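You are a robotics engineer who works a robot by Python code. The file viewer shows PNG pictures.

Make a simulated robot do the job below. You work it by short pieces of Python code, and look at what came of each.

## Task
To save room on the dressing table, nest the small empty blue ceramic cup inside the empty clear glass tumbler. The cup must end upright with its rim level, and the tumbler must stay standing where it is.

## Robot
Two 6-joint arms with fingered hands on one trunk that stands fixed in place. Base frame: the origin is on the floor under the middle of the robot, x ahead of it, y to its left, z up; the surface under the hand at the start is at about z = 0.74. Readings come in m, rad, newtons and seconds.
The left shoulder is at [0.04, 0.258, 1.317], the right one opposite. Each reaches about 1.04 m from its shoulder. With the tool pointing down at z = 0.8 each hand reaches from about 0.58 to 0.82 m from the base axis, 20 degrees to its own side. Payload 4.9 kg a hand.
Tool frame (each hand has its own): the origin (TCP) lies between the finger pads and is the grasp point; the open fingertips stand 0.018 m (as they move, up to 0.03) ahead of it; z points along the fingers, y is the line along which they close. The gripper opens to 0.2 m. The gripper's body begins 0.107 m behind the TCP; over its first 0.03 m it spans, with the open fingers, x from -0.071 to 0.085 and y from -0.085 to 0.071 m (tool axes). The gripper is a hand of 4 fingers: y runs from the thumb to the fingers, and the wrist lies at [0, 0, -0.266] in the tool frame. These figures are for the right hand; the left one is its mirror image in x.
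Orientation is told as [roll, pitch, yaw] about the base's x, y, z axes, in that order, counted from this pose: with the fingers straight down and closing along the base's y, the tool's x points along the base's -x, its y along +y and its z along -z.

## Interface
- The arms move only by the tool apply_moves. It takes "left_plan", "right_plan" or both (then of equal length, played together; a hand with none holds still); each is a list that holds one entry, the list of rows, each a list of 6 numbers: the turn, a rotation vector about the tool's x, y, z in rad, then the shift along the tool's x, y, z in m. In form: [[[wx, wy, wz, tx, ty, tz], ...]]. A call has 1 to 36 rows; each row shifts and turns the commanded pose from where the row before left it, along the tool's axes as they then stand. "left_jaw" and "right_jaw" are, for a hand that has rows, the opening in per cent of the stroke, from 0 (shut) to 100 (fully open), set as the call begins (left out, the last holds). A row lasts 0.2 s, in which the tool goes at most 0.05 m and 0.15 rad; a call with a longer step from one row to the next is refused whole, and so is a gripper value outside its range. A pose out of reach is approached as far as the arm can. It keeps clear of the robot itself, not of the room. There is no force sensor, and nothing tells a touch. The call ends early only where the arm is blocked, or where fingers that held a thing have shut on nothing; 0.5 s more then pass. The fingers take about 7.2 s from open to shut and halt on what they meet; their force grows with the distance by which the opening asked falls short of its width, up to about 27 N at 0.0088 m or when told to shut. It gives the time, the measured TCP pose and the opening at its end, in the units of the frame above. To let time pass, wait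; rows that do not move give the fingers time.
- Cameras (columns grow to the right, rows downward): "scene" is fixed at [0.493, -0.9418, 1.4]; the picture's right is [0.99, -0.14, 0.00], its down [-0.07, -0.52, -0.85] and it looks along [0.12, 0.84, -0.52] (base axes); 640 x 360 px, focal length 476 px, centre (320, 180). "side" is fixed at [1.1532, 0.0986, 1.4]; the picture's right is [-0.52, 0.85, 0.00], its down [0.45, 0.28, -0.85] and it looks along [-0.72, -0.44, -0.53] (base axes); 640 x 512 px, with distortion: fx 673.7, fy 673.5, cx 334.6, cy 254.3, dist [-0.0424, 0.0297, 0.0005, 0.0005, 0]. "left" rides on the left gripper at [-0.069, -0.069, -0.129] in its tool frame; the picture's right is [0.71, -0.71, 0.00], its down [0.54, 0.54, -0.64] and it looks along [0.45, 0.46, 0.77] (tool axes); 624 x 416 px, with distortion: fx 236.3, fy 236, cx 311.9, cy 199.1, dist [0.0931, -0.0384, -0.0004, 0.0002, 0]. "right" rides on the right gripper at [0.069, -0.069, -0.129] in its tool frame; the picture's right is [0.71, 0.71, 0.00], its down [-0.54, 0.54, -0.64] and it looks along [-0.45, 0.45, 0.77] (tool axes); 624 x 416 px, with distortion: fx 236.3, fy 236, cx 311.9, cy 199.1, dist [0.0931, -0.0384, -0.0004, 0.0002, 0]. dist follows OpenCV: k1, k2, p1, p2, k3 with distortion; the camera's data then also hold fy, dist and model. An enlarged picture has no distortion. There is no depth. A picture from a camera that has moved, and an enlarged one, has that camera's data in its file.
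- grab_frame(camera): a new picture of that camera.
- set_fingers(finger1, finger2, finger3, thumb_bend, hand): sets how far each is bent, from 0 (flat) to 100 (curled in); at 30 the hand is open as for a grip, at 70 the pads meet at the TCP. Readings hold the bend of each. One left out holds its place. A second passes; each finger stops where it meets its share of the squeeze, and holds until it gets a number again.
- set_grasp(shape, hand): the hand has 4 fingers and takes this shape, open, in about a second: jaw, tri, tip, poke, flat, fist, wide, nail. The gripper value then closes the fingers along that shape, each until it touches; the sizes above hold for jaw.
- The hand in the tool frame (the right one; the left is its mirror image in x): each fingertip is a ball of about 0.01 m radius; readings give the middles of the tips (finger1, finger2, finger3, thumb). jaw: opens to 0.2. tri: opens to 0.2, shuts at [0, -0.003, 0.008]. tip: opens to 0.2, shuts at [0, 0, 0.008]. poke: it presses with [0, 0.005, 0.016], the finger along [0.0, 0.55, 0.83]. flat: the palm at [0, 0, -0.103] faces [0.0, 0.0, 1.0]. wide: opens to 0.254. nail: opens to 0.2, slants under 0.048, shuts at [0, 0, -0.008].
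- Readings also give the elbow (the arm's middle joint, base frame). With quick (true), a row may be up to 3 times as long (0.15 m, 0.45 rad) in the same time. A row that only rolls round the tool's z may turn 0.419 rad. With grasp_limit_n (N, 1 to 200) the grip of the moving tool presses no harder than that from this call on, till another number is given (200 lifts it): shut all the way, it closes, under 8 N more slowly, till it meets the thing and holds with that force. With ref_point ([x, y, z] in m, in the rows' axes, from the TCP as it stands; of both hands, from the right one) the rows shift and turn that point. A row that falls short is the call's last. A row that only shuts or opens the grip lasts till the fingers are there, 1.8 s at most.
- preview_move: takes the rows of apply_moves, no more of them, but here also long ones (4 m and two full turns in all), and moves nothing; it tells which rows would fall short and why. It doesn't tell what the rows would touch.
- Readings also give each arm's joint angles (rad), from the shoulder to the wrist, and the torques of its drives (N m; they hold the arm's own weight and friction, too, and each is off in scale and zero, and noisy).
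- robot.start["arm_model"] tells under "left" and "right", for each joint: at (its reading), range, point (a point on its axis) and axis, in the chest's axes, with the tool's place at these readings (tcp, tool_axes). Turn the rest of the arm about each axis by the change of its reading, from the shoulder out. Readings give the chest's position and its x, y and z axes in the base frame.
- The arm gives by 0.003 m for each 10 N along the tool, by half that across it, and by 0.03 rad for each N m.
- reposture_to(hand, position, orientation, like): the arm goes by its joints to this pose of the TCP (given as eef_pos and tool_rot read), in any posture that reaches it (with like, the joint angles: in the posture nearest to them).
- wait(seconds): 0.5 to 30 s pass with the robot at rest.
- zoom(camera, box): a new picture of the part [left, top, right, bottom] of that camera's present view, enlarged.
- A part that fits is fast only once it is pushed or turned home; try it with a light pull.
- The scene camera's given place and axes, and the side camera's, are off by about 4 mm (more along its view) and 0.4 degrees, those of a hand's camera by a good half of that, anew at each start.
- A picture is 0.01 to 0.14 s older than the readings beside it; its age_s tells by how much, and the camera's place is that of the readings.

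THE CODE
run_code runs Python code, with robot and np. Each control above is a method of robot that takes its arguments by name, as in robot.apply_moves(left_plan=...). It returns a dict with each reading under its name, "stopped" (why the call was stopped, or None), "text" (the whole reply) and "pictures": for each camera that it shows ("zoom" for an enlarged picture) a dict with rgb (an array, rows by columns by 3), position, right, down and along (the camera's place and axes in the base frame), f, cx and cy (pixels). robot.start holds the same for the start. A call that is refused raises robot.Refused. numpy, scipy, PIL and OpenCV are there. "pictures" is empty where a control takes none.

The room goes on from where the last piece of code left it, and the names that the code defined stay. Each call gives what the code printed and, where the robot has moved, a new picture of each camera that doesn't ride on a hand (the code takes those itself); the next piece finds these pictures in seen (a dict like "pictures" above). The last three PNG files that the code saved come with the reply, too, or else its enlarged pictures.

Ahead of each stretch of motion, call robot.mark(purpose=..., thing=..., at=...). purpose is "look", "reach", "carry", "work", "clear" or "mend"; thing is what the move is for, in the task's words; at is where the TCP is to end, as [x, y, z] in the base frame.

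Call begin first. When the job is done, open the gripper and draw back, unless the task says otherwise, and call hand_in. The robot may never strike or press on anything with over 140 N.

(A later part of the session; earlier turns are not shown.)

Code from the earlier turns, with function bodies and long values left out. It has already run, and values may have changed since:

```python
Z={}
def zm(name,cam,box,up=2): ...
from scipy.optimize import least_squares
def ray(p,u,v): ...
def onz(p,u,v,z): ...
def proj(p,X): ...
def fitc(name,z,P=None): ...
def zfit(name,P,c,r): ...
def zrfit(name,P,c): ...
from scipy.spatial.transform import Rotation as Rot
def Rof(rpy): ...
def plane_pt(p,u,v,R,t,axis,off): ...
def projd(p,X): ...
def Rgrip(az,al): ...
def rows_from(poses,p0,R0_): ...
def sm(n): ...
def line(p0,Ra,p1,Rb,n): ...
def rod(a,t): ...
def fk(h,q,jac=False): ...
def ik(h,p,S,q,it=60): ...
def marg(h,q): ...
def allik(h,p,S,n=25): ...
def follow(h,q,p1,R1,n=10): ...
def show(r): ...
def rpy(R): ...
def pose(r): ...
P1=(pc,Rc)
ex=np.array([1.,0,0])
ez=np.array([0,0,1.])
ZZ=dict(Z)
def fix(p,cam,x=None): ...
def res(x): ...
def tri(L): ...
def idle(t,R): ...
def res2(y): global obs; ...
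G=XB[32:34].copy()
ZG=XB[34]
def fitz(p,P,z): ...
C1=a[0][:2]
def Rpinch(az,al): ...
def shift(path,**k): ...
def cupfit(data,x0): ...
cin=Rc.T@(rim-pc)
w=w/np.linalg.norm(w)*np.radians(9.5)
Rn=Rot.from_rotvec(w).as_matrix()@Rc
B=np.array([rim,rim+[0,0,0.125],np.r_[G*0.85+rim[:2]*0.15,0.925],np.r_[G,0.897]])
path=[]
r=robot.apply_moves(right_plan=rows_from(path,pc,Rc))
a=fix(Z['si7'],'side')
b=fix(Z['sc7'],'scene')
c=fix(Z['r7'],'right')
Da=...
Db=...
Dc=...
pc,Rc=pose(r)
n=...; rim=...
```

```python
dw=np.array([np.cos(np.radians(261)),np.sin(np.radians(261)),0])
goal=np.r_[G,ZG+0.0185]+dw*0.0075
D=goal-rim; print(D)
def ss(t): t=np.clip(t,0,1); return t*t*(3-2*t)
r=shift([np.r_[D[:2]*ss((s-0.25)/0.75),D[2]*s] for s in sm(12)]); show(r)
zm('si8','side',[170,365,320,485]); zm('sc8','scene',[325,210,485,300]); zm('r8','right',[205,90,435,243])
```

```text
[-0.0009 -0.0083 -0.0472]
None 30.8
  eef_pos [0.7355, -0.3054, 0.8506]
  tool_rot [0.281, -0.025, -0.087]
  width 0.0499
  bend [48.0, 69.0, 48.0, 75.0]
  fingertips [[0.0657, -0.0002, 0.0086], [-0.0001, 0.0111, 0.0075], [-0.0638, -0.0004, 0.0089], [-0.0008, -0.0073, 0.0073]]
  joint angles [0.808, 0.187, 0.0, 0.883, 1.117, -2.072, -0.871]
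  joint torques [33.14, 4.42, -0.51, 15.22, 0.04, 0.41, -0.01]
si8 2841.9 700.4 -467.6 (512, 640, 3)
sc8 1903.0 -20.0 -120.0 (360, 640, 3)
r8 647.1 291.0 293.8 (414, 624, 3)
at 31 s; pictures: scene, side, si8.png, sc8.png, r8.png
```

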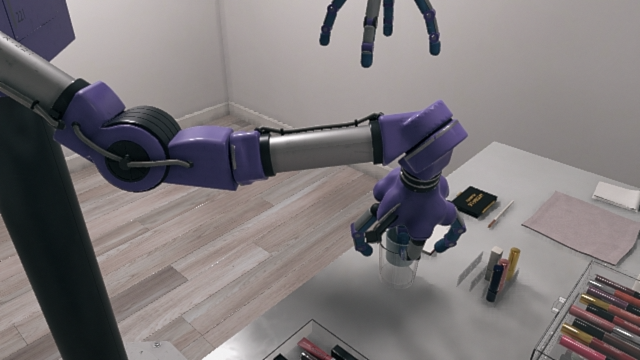

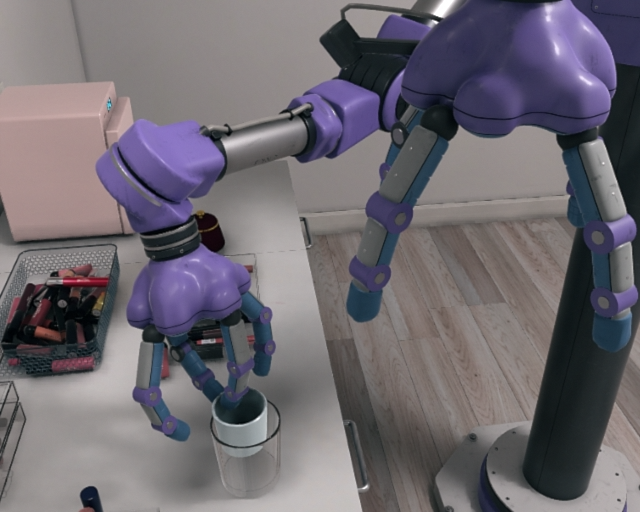

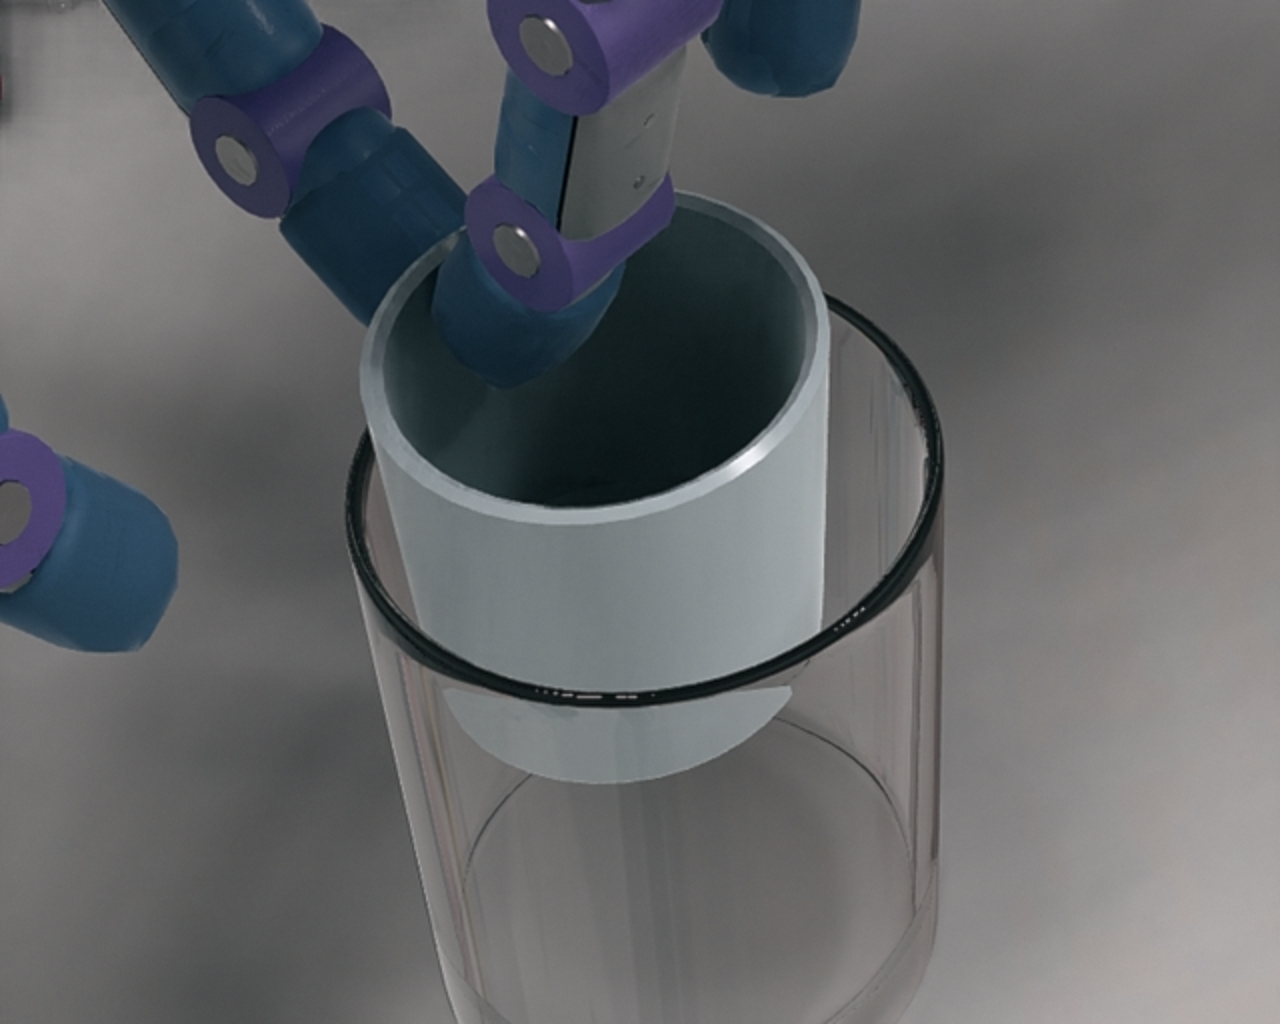

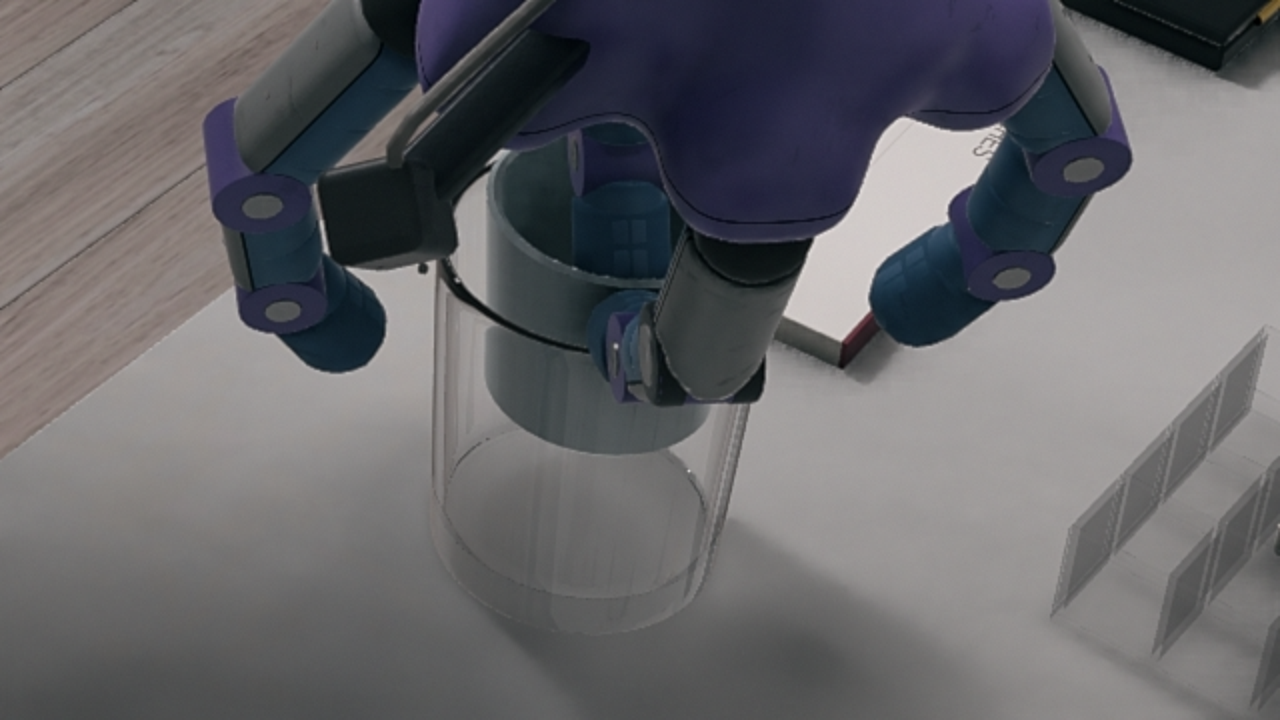

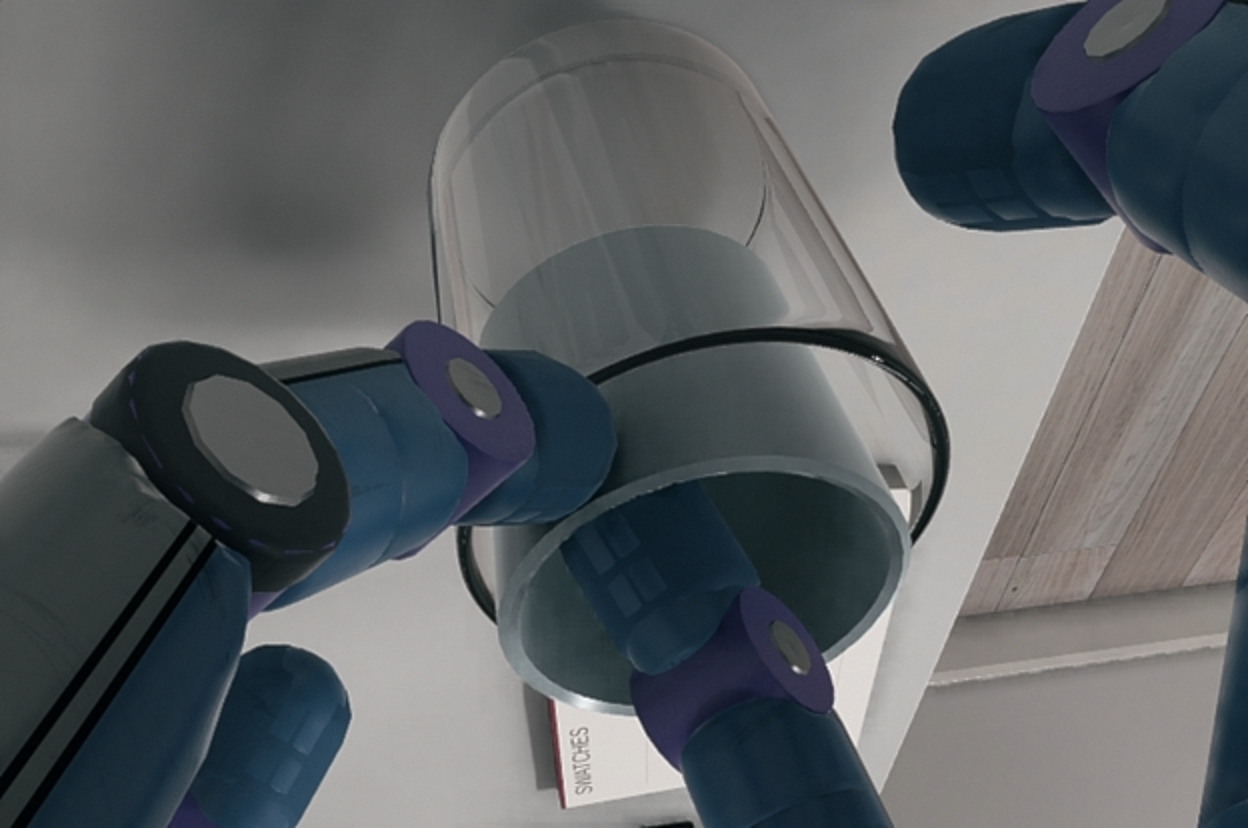

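```python
pc,Rc=pose(r); tb=np.array([-0.0008,-0.0073,0.0078])
def about(dx,ang,n,**k):
    pc,Rc=pose(r); x0=pc+Rc@tb; w=-np.cross(ez,dw)*np.radians(ang); path=[]
    for s in sm(n):
        R=Rot.from_rotvec(w*s).as_matrix()@Rc; path.append((x0+dx*s-R@tb,R))
    return robot.apply_moves(right_plan=rows_from(path,pc,Rc),**k)
def look(k):
    pc,Rc=pose(r); x=pc+Rc@tb; print('thumb nominal: radial',(x[:2]-G)@dw[:2],'dz',x[2]-ZG)
    zm('si%d'%k,'side',[170,380,320,500]); zm('sc%d'%k,'scene',[325,210,485,300]); zm('r%d'%k,'right',[205,90,435,243])
x=pc+Rc@tb; print((x[:2]-G)@dw[:2],x[2]-ZG)
r=about(-ez*0.009+dw*0.002,4,8); show(r); look(9)
```

```text
0.04552567124701191 0.010016534064876681
None 32.8
  eef_pos [0.7355, -0.3081, 0.8463]
  tool_rot [0.214, -0.02, -0.084]
  width 0.0502
  bend [48.0, 71.0, 48.0, 70.0]
  fingertips [[0.0657, -0.0002, 0.0086], [0.0005, 0.009, 0.0072], [-0.0638, -0.0004, 0.0089], [0.0005, -0.0092, 0.0058]]
  joint angles [0.81, 0.162, 0.0, 0.881, 1.03, -2.068, -0.867]
  joint torques [28.34, 3.89, -0.96, 12.73, -0.42, 0.12, -0.12]
thumb nominal: radial 0.04881696320490756 dz 0.006057499455653259
si9 2837.9 700.1 -530.3 (512, 640, 3)
sc9 1903.0 -20.0 -120.0 (360, 640, 3)
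r9 647.1 291.0 293.8 (414, 624, 3)
at 33 s; pictures: scene, side, si9.png, sc9.png, r9.png
```

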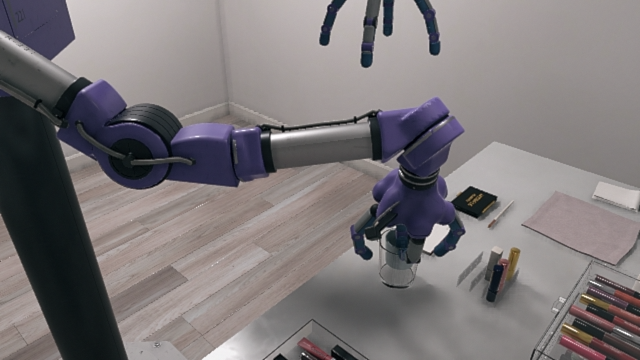

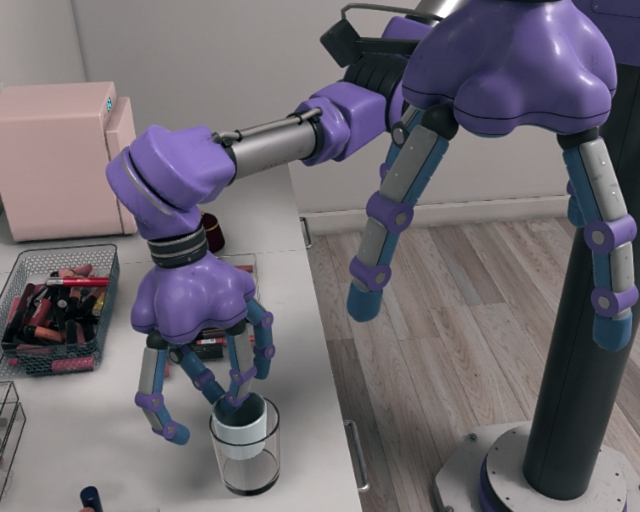

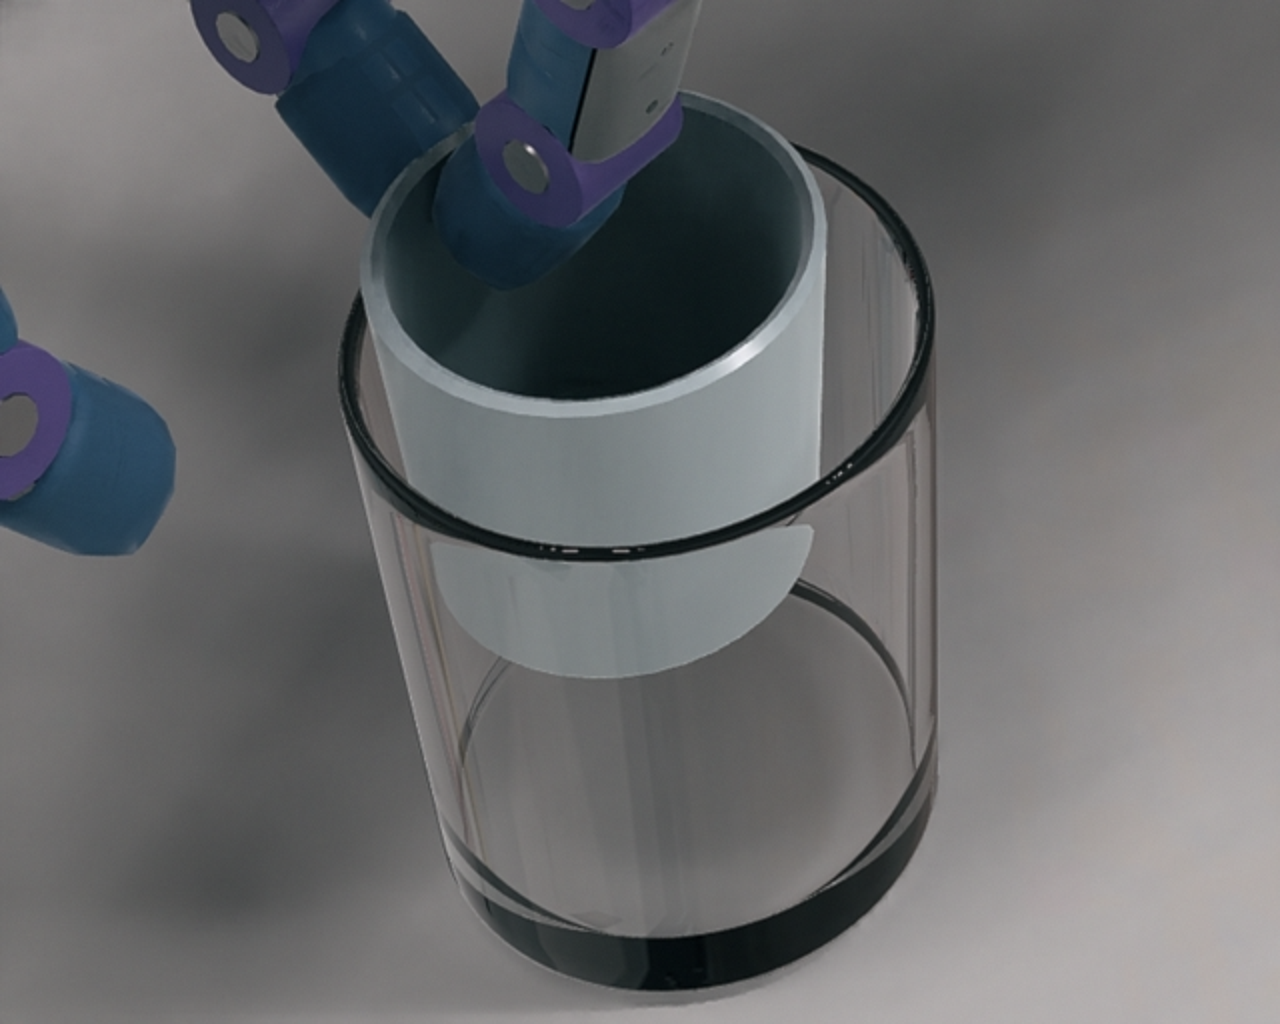

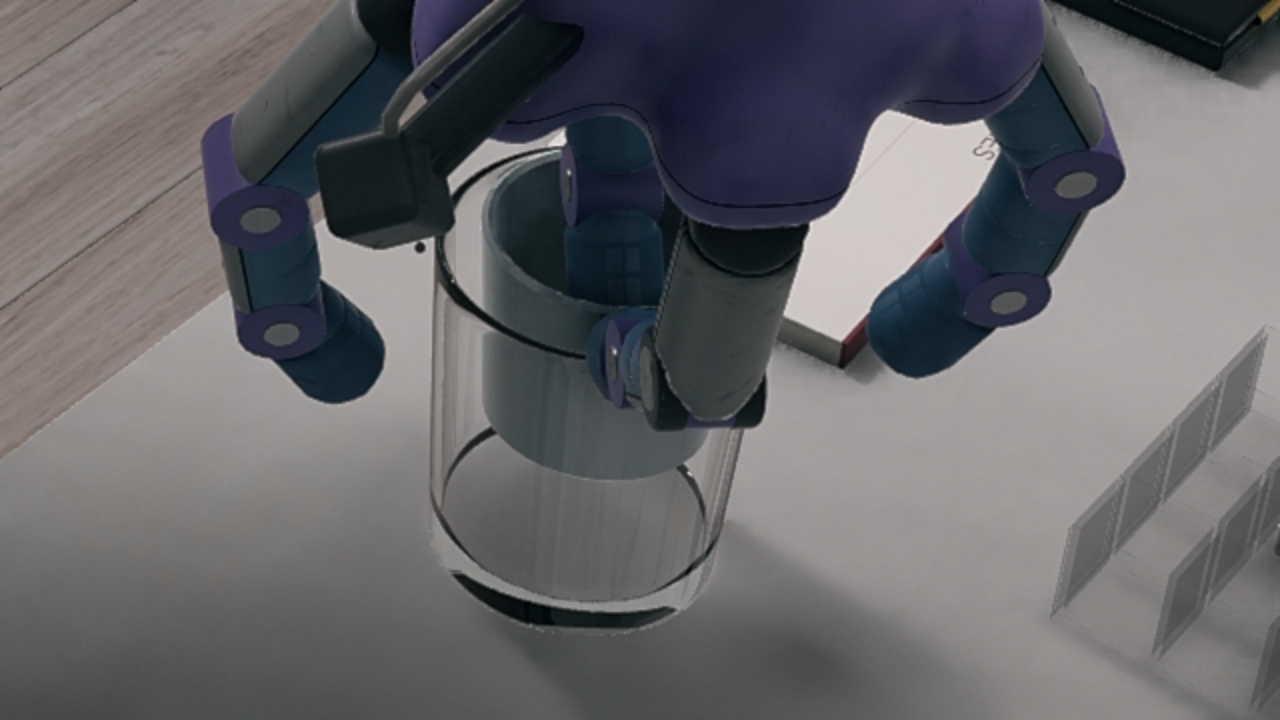

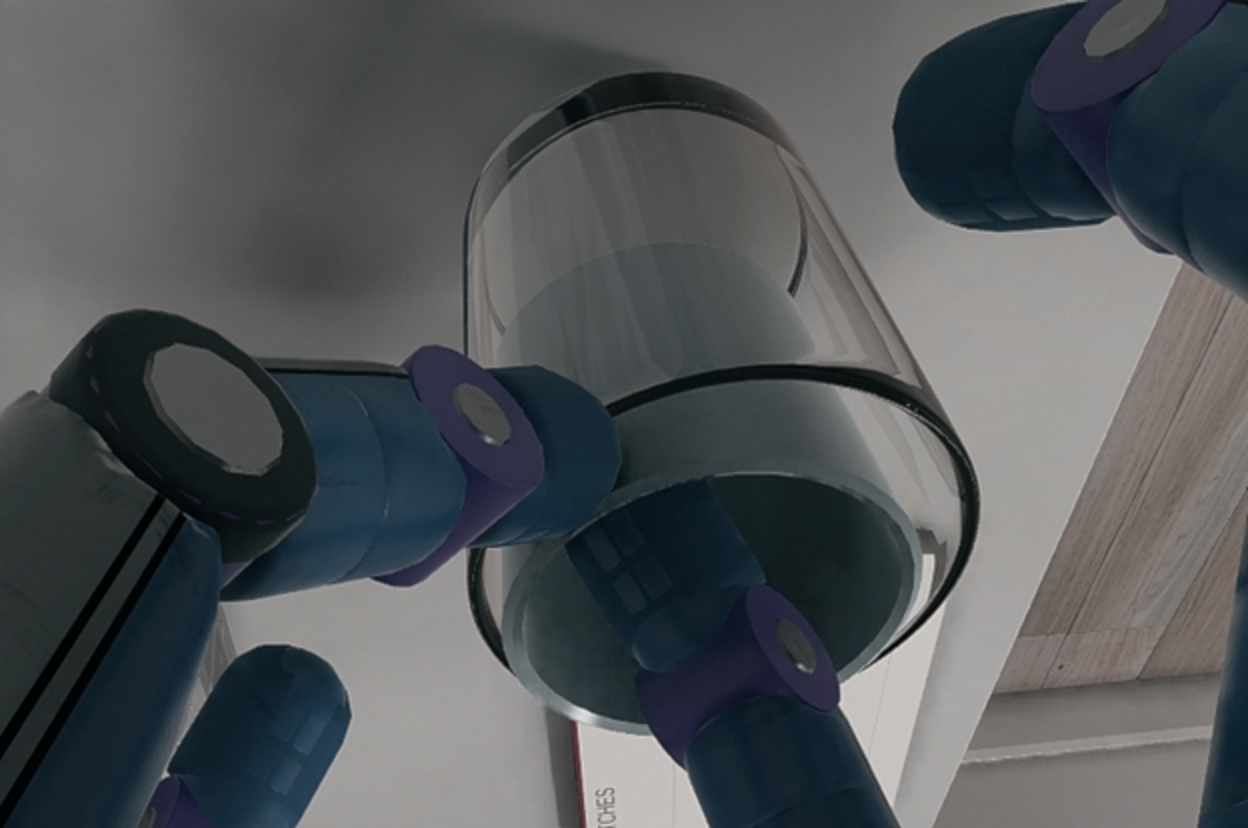

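```python
S={8:dict(gl=[(345,510),(358,450),(380,607),(440,668),(520,700),(605,708),(720,691),(943,455),(925,385),(880,328),(835,297)],
          cup=[(360,380),(372,318),(410,265),(372,432),(420,485),(490,517),(570,525),(660,512),(750,473),(812,405),(830,340),(810,268),(750,215),(690,193)],
          th=[(237,160),(473,388)],f2=[(516,250),(790,647)],
          rg=[(457,545),(465,585),(490,620),(600,368),(680,338),(780,326),(870,342),(925,382),(950,450),(940,500),(915,540)],
          rc=[(497,630),(515,572),(580,510),(680,467),(760,456),(840,468),(892,503),(911,548),(895,603),(845,650),(620,714),(560,704),(515,674)]),
   9:dict(gl=[(338,365),(352,305),(600,562),(715,546),(515,554),(935,310),(917,238),(872,181),(820,148)],
          cup=[(360,272),(372,212),(410,162),(372,325),(420,377),(490,408),(570,417),(660,404),(750,364),(810,298),(827,235),(806,163),(748,112),(690,92)],
          th=[(238,37),(482,414)],f2=[(527,166),(796,643)],
          rg=[(467,570),(475,620),(505,668),(615,402),(700,374),(790,364),(880,378),(950,422),(981,500),(965,570),(910,638)],
          rc=[(503,635),(520,570),(600,505),(690,468),(760,460),(840,472),(900,510),(922,565),(905,622),(850,678),(635,734),(570,718),(520,680)])}
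def state(k):
    d=S[k]; a=fix(Z['si%d'%k],'side'); c=fix(Z['r%d'%k],'right')
    g1=fitz(a,d['gl'],ZG)[0]; 
    e=least_squares(lambda z:fitz(c,d['rg'],z[0])[0][2]-0.04,[ZG],diff_step=1e-3).x[0]; g2=fitz(c,d['rg'],e)[0]
    print(k,'glass shift',g1[:2]-G,g1[2],'handcam',g2[:2]-G,e-ZG)
    c['position']=c['position']+np.r_[g1[:2]-g2[:2],ZG-e]; g=np.r_[g1[:2],ZG]
    rim,n=cupfit([(a,'rim',d['cup']),(c,'rim',d['rc'])],np.r_[G,0.845,0.01,0.01]); f=lambda X:np.array([(X-g)@dw,(X-g)@np.cross(ez,dw),(X-g)[2]])
    print('  cup',f(rim),'thumb pin',f(tri([(a,*d['th'][0]),(c,*d['th'][1])])),'f2 pin',f(tri([(a,*d['f2'][0]),(c,*d['f2'][1])])))
state(8); state(9)
zm('rr','right',[265,165,365,231])
```

```text
8 glass shift [ 0.0002 -0.0001] 0.03985882355941593 handcam [-0.0007  0.0011] -0.0008876525497740761
rim [ 0.7435 -0.2726  0.8504] axis [ 0.0079 -0.0019  1.    ] tilt 0.5 rms 0.17
  cup [0.007  0.0009 0.0193] thumb pin [0.0678 0.0011 0.018 ] f2 pin [ 0.014  -0.0035  0.0341]
9 glass shift [-0.0019 -0.0029] 0.040038134605486476 handcam [-0.0044 -0.003 ] 0.001266638967713063
rim [ 0.7415 -0.275   0.8434] axis [0.0012 0.0064 1.    ] tilt 0.4 rms 0.25
  cup [0.0067 0.0009 0.0123] thumb pin [0.066  0.0019 0.0156] f2 pin [ 0.012  -0.0036  0.024 ]
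rr 1482.0 292.7 213.6 (414, 624, 3)
at 33 s; pictures: rr.png
```

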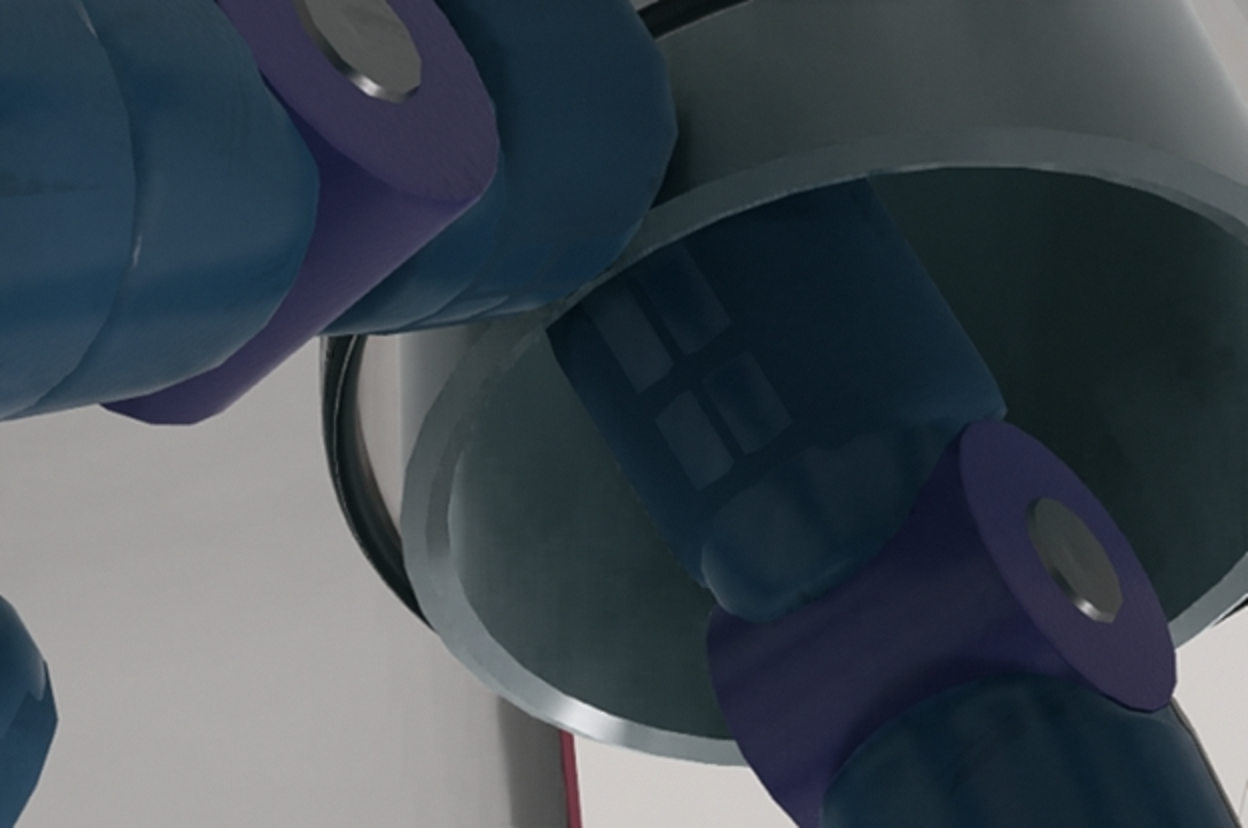

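```python
r=robot.apply_moves(right_plan=[[[0,0,0,0,0,0]]*3],grasp_limit_n=6); show(r); look(10)
```

```text
None 34.2
  eef_pos [0.7353, -0.3082, 0.8437]
  tool_rot [0.216, -0.02, -0.084]
  width 0.0499
  bend [48.0, 68.0, 48.0, 73.0]
  fingertips [[0.0657, -0.0002, 0.0086], [0.0006, 0.0138, 0.0101], [-0.0638, -0.0004, 0.0089], [-0.0002, -0.0036, 0.004]]
  joint angles [0.808, 0.162, 0.0, 0.88, 1.028, -2.065, -0.869]
  joint torques [29.32, 3.9, -0.39, 13.17, -0.2, 0.07, 0.06]
thumb nominal: radial 0.04892869625639588 dz 0.003446566009055685
si10 2837.9 700.1 -530.3 (512, 640, 3)
sc10 1903.0 -20.0 -120.0 (360, 640, 3)
r10 647.1 291.0 293.8 (414, 624, 3)
at 34 s; pictures: scene, side, si10.png, sc10.png, r10.png
```

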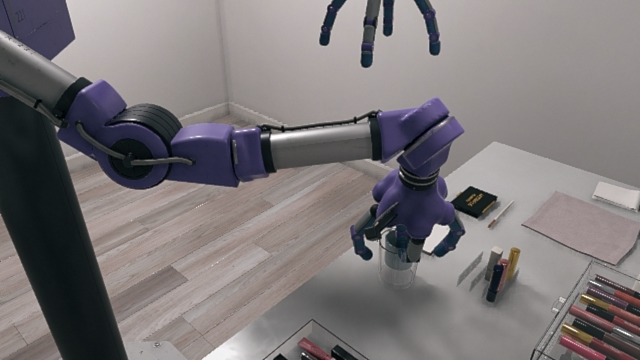

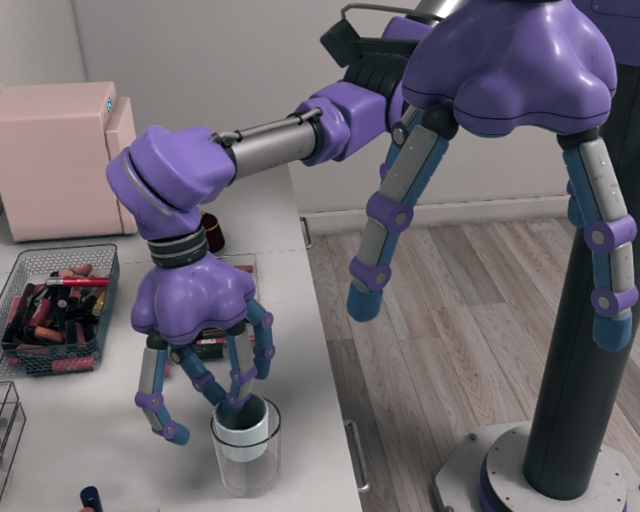

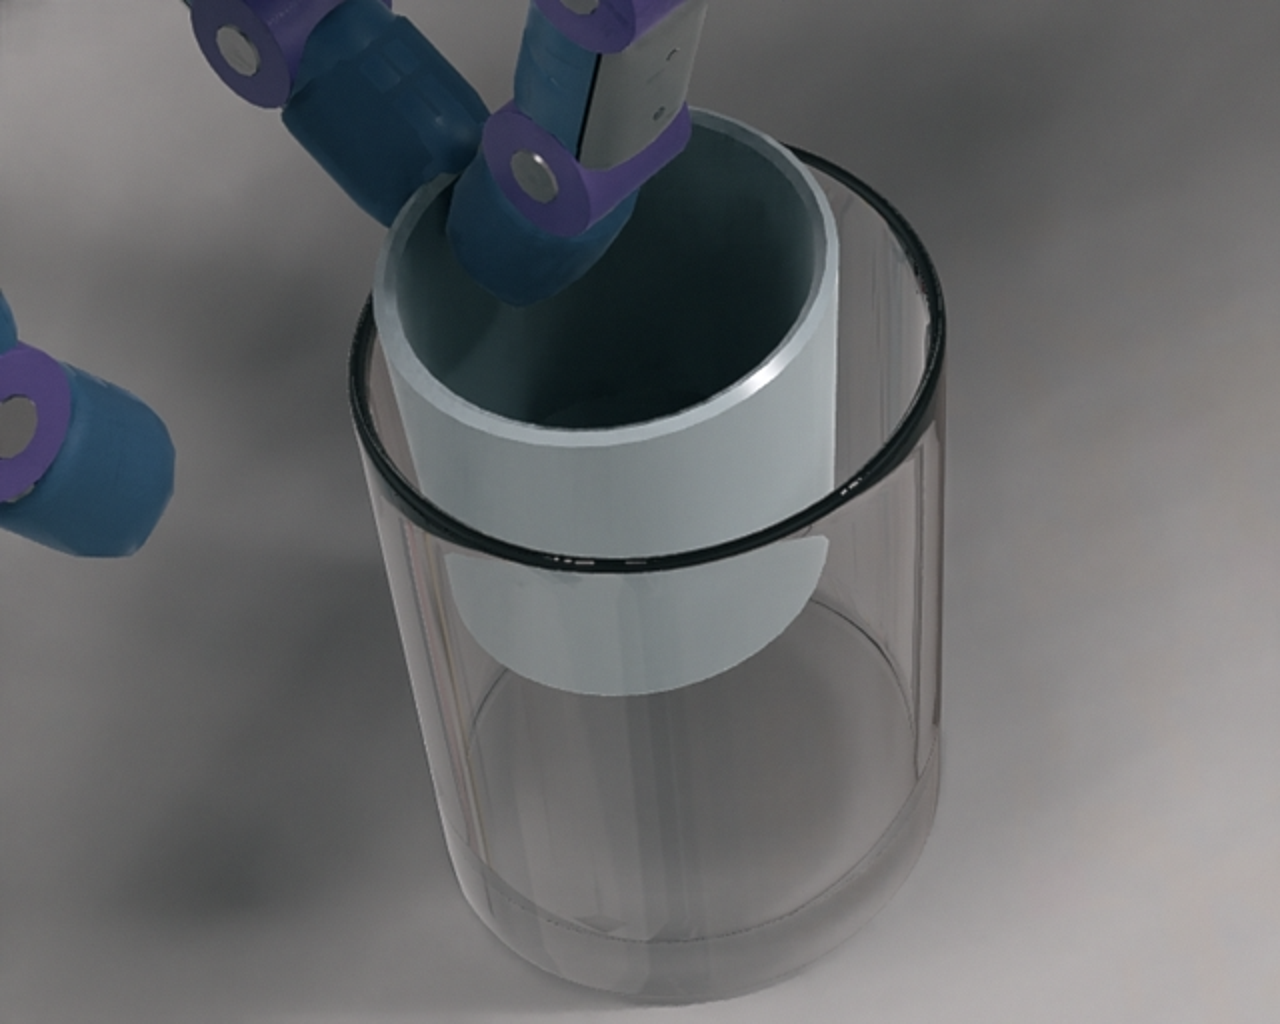

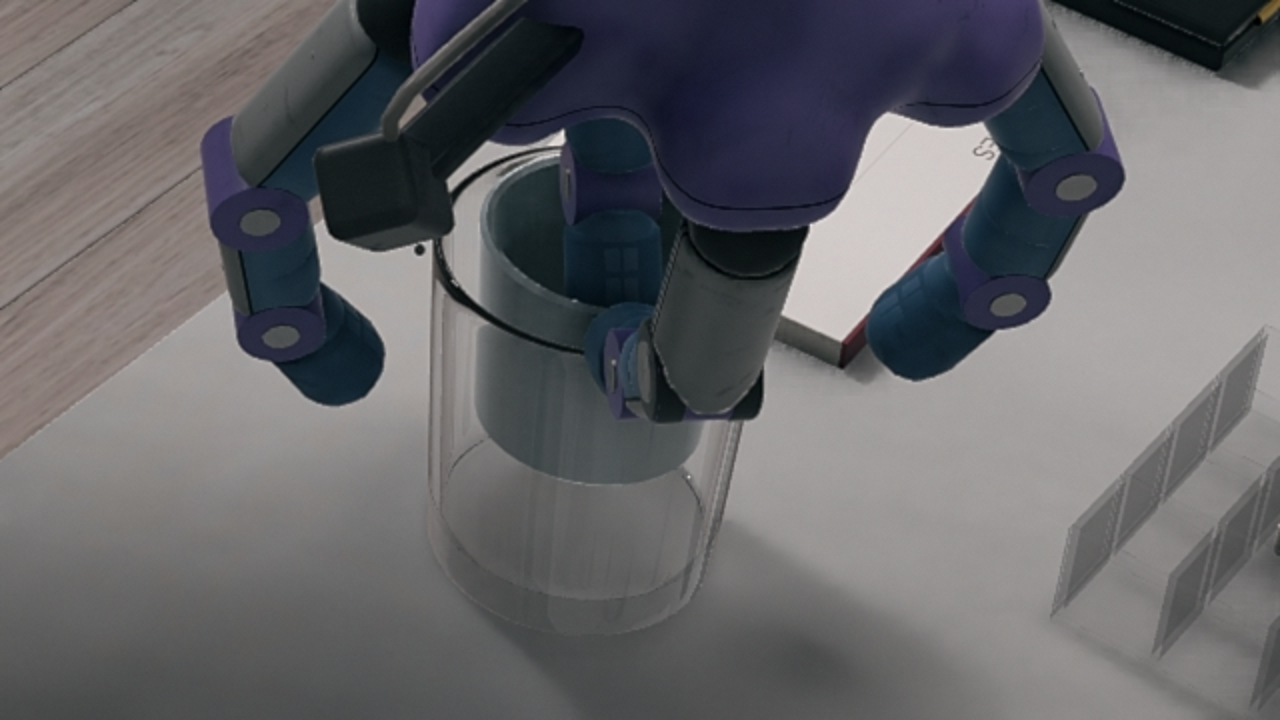

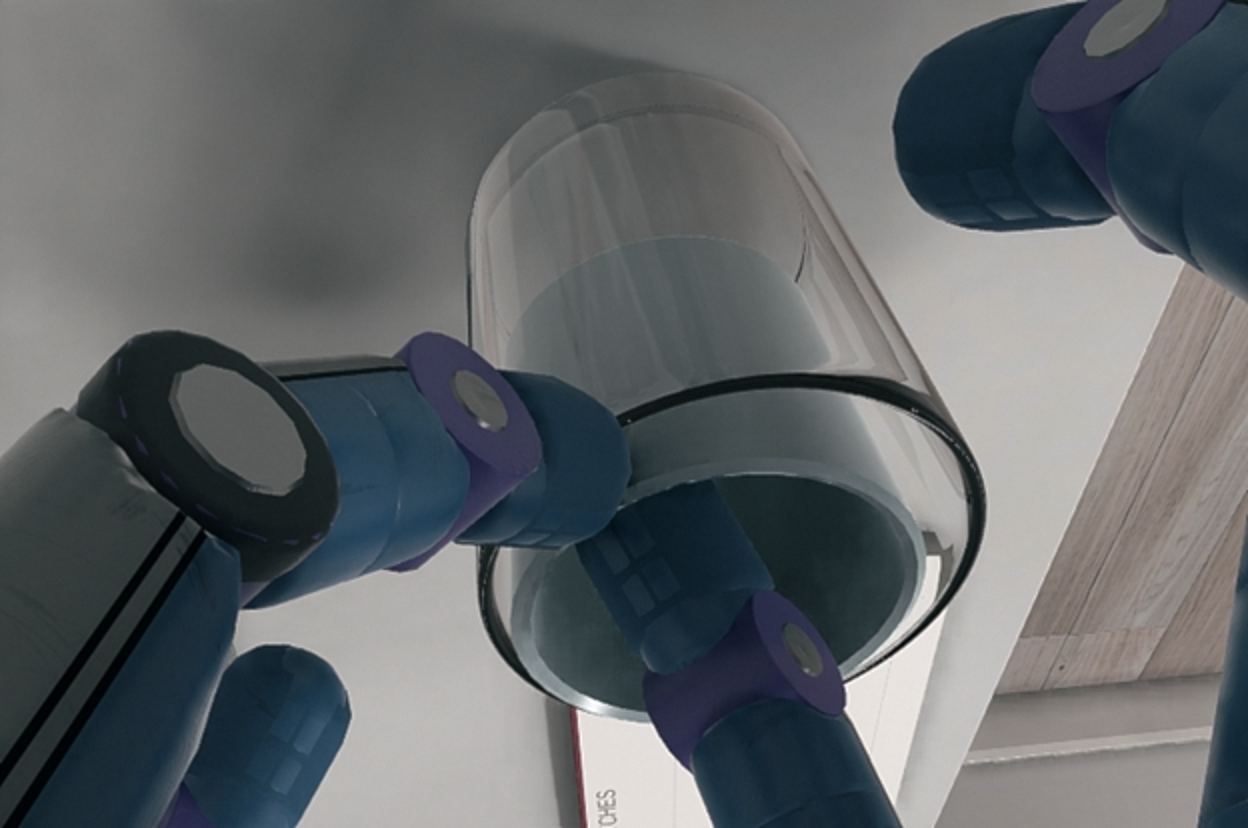

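```python
S[10]=dict(gl=[(348,378),(361,316),(610,574),(725,557),(525,566),(946,322),(927,250),(882,193),(830,160)],
          cup=[(374,300),(386,240),(424,190),(386,353),(434,406),(504,437),(582,446),(672,433),(762,393),(822,326),(839,260),(818,186),(760,134),(700,110)],
          th=[(238,50),(480,400)],f2=[(535,177),(803,649)],
          rg=[(477,590),(490,640),(525,682),(625,411),(710,384),(800,373),(890,388),(958,432),(987,510),(970,580),(912,650)],
          rc=[(510,625),(527,565),(690,466),(765,457),(845,468),(905,503),(928,555),(910,612),(855,668),(645,722),(580,710),(530,675)])
state(10)
zm('rr','right',[265,165,365,231]); zm('ss','side',[180,365,287,451]); zm('sv','scene',[350,220,457,280])
```

```text
10 glass shift [-0.001  -0.0005] 0.03994678167414575 handcam [-0.0042 -0.0012] 0.0011166944243331534
rim [ 0.7422 -0.2726  0.8406] axis [0.019  0.0075 0.9998] tilt 1.2 rms 0.22
  cup [0.0066 0.0007 0.0095] thumb pin [0.0684 0.0017 0.0135] f2 pin [ 0.0124 -0.0036  0.0238]
rr 1482.0 292.7 213.6 (414, 624, 3)
ss 3968.1 918.1 -652.9 (512, 640, 3)
sv 2845.5 -179.4 -238.7 (360, 640, 3)
at 34 s; pictures: rr.png, ss.png, sv.png
```

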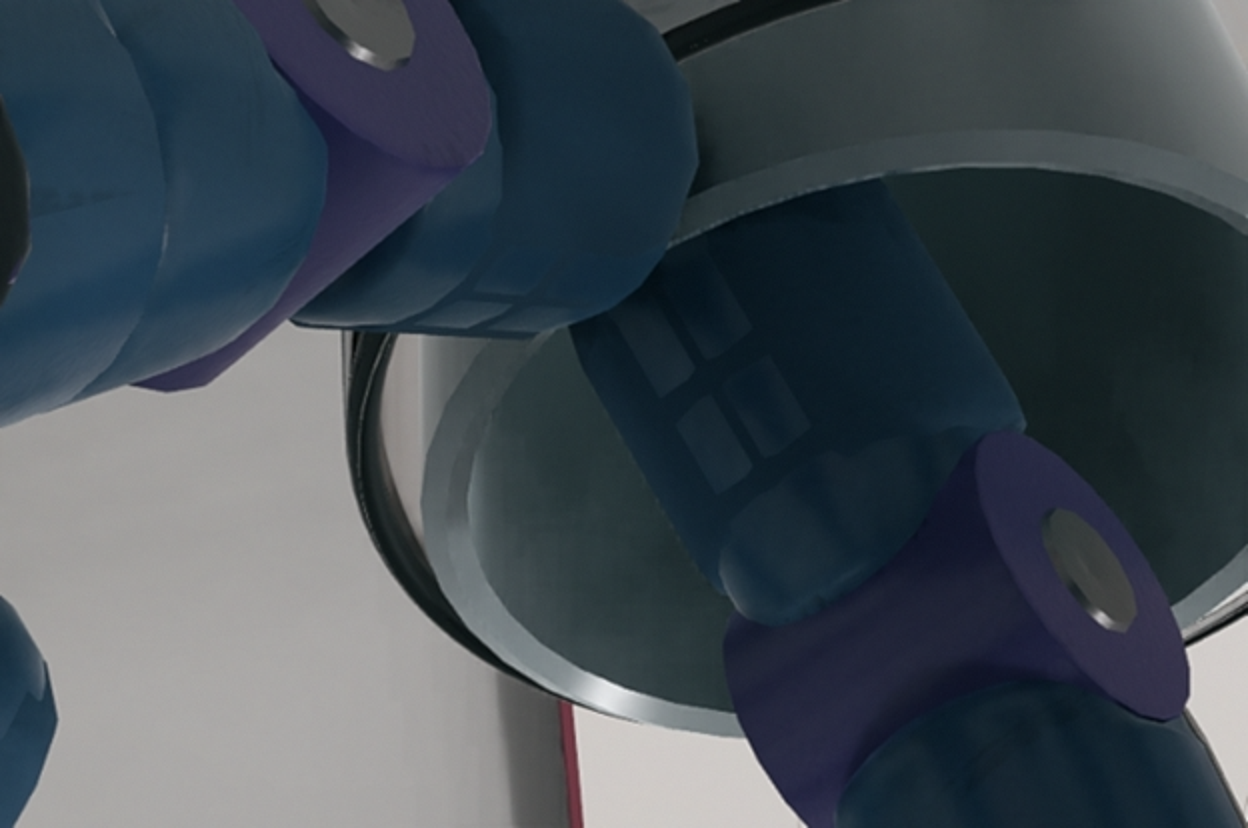

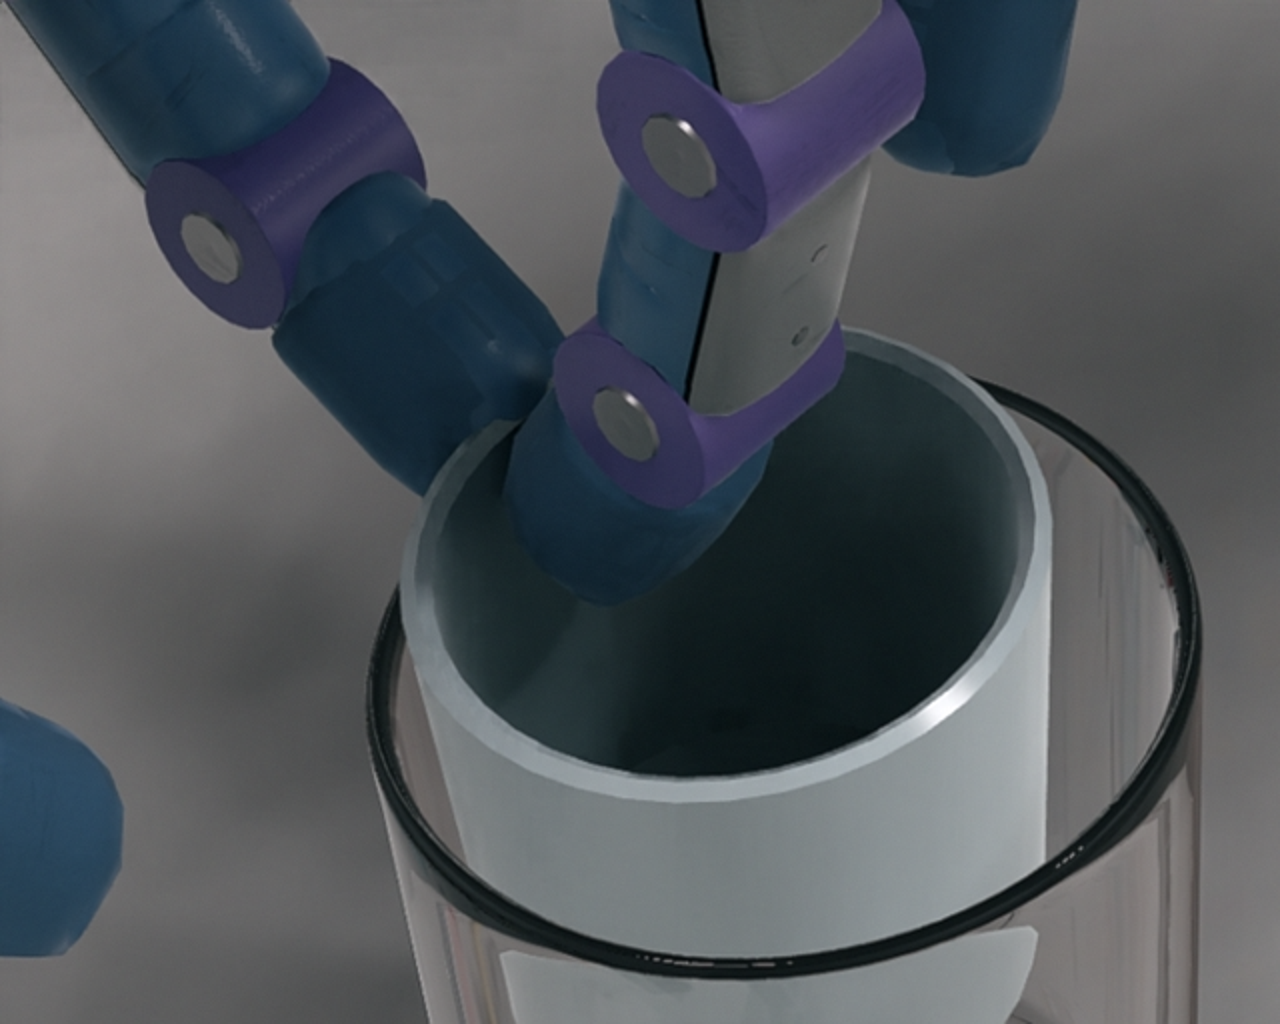

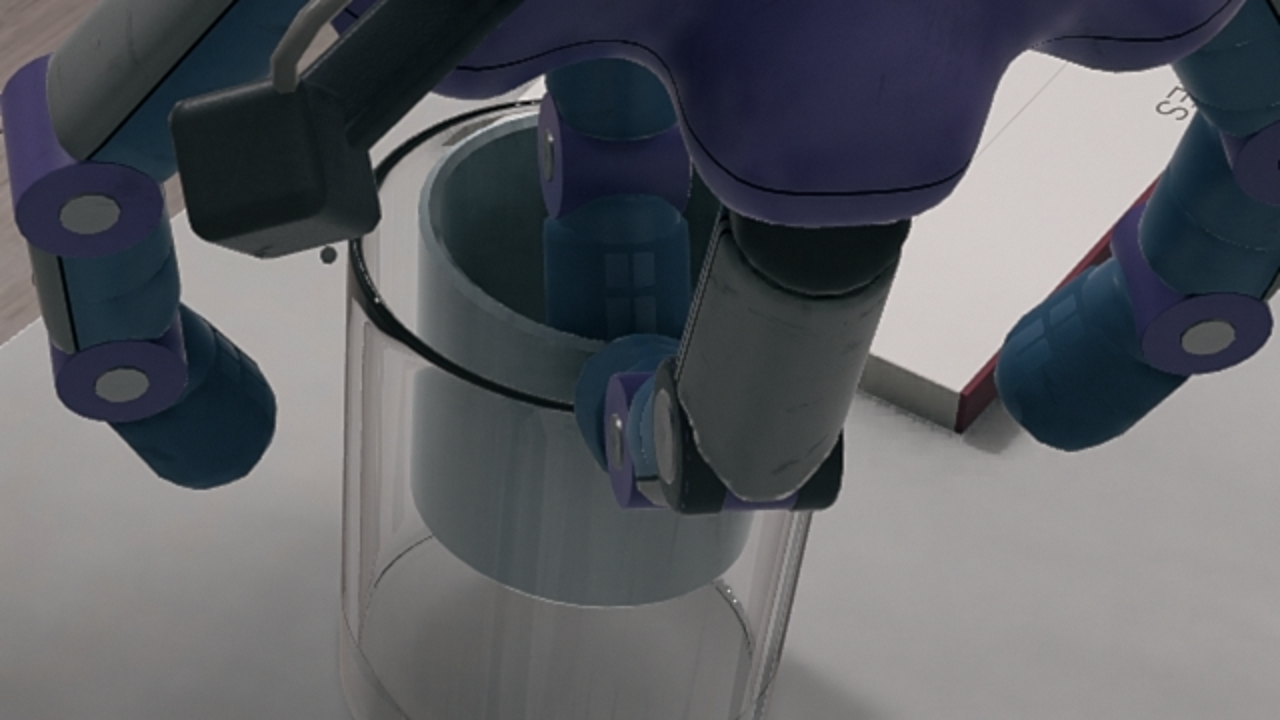

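```python
cz=fix(ZZ['rz'],'right')
def toolcam(p):
    q=dict(p); R=P1[1]; q.update(position=R.T@(cz['position']-P1[0]),right=R.T@cz['right'],down=R.T@cz['down'],along=R.T@cz['along']); return q
def levelcam(p,R):
    q=toolcam(p); q.update({k:R@q[k] for k in ('position','right','down','along')}); return q
def circ_tool(p,P,rad,R):
    c=levelcam(p,R); z=least_squares(lambda z:fitz(c,P,z[0]-1)[0][2]-rad,[0.985],diff_step=1e-4).x[0]-1; f=fitz(c,P,z); return np.r_[f[0][:2],z],f[1]
pc,Rc=pose(r)
g,e=circ_tool(Z['r10'],S[10]['rg'],0.04,Rc); print('glass rel TCP',g,'tool',Rc.T@g,e,'by readings',Rc.T@(np.r_[G+[-0.001,-0.0005],ZG]-pc))
cc,e=circ_tool(Z['r10'],S[10]['rc'],0.0309,Rc); print('cup',cc,Rc.T@cc,e)
for sg in (1,-1):
    for b in (58,60,61,62,63,64,65):
        X=Rc@np.array([sg*(0.01+(70-b)*0.0025),0,0.0085]); print(sg,b,'gap glass',round(np.hypot(*(X-g)[:2])-0.0505,4),'dz',round((X-g)[2],4),'gap cup',round(np.hypot(*(X-cc)[:2])-0.0414,4))
```

```text
glass rel TCP [ 0.0053  0.04   -0.0122] tool [-0.0017  0.0367  0.0206] 0.0011476629576871664 by readings [-0.0034  0.039   0.0216]
cup [ 0.0061  0.0349 -0.0044] [-0.0031  0.0335  0.0119] 0.0008498073678219822
1 58 gap glass 0.0063 dz 0.0031 gap cup 0.0131
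1 60 gap glass 0.0027 dz 0.0032 gap cup 0.0092
1 61 gap glass 0.001 dz 0.0033 gap cup 0.0074
1 62 gap glass -0.0006 dz 0.0033 gap cup 0.0056
1 63 gap glass -0.0022 dz 0.0034 gap cup 0.0039
1 64 gap glass -0.0037 dz 0.0034 gap cup 0.0022
1 65 gap glass -0.005 dz 0.0035 gap cup 0.0007
-1 58 gap glass 0.0037 dz 0.0047 gap cup 0.0084
-1 60 gap glass 0.0003 dz 0.0046 gap cup 0.0049
-1 61 gap glass -0.0013 dz 0.0046 gap cup 0.0032
-1 62 gap glass -0.0028 dz 0.0045 gap cup 0.0016
-1 63 gap glass -0.0042 dz 0.0045 gap cup 0.0
-1 64 gap glass -0.0056 dz 0.0044 gap cup -0.0014
-1 65 gap glass -0.0068 dz 0.0044 gap cup -0.0027
at 34 s; pictures: none, as the robot has not moved
```

```python
r=robot.set_fingers(finger1=63.7,finger3=62.3,hand='right'); show(r)
r=robot.wait(seconds=0.8); show(r); look(11)
```

```text
None 35.5
  eef_pos [0.7352, -0.308, 0.8438]
  tool_rot [0.216, -0.02, -0.084]
  width 0.0439
  bend [50.0, 68.0, 50.0, 73.0]
  fingertips [[0.0589, -0.0005, 0.0103], [0.0006, 0.0138, 0.0101], [-0.0577, -0.0002, 0.0111], [-0.0002, -0.0036, 0.004]]
  joint angles [0.808, 0.162, 0.0, 0.88, 1.028, -2.065, -0.869]
  joint torques [29.17, 4.37, -0.77, 12.81, -0.31, 0.13, -0.05]
None 36.3
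  eef_pos [0.7352, -0.3081, 0.844]
  tool_rot [0.216, -0.02, -0.084]
  width 0.0375
  bend [52.0, 68.0, 53.0, 73.0]
  fingertips [[0.0517, -0.0001, 0.0115], [0.0006, 0.0138, 0.0101], [-0.0498, 0.0006, 0.0111], [-0.0002, -0.0036, 0.004]]
  joint angles [0.808, 0.162, 0.0, 0.881, 1.028, -2.066, -0.869]
  joint torques [29.74, 4.79, -0.27, 13.79, -0.26, 0.23, -0.09]
thumb nominal: radial 0.04884557086884039 dz 0.003746566009055652
si11 2837.9 700.1 -530.3 (512, 640, 3)
sc11 1903.0 -20.0 -120.0 (360, 640, 3)
r11 647.1 291.0 293.8 (414, 624, 3)
at 36 s; pictures: scene, side, si11.png, sc11.png, r11.png
```

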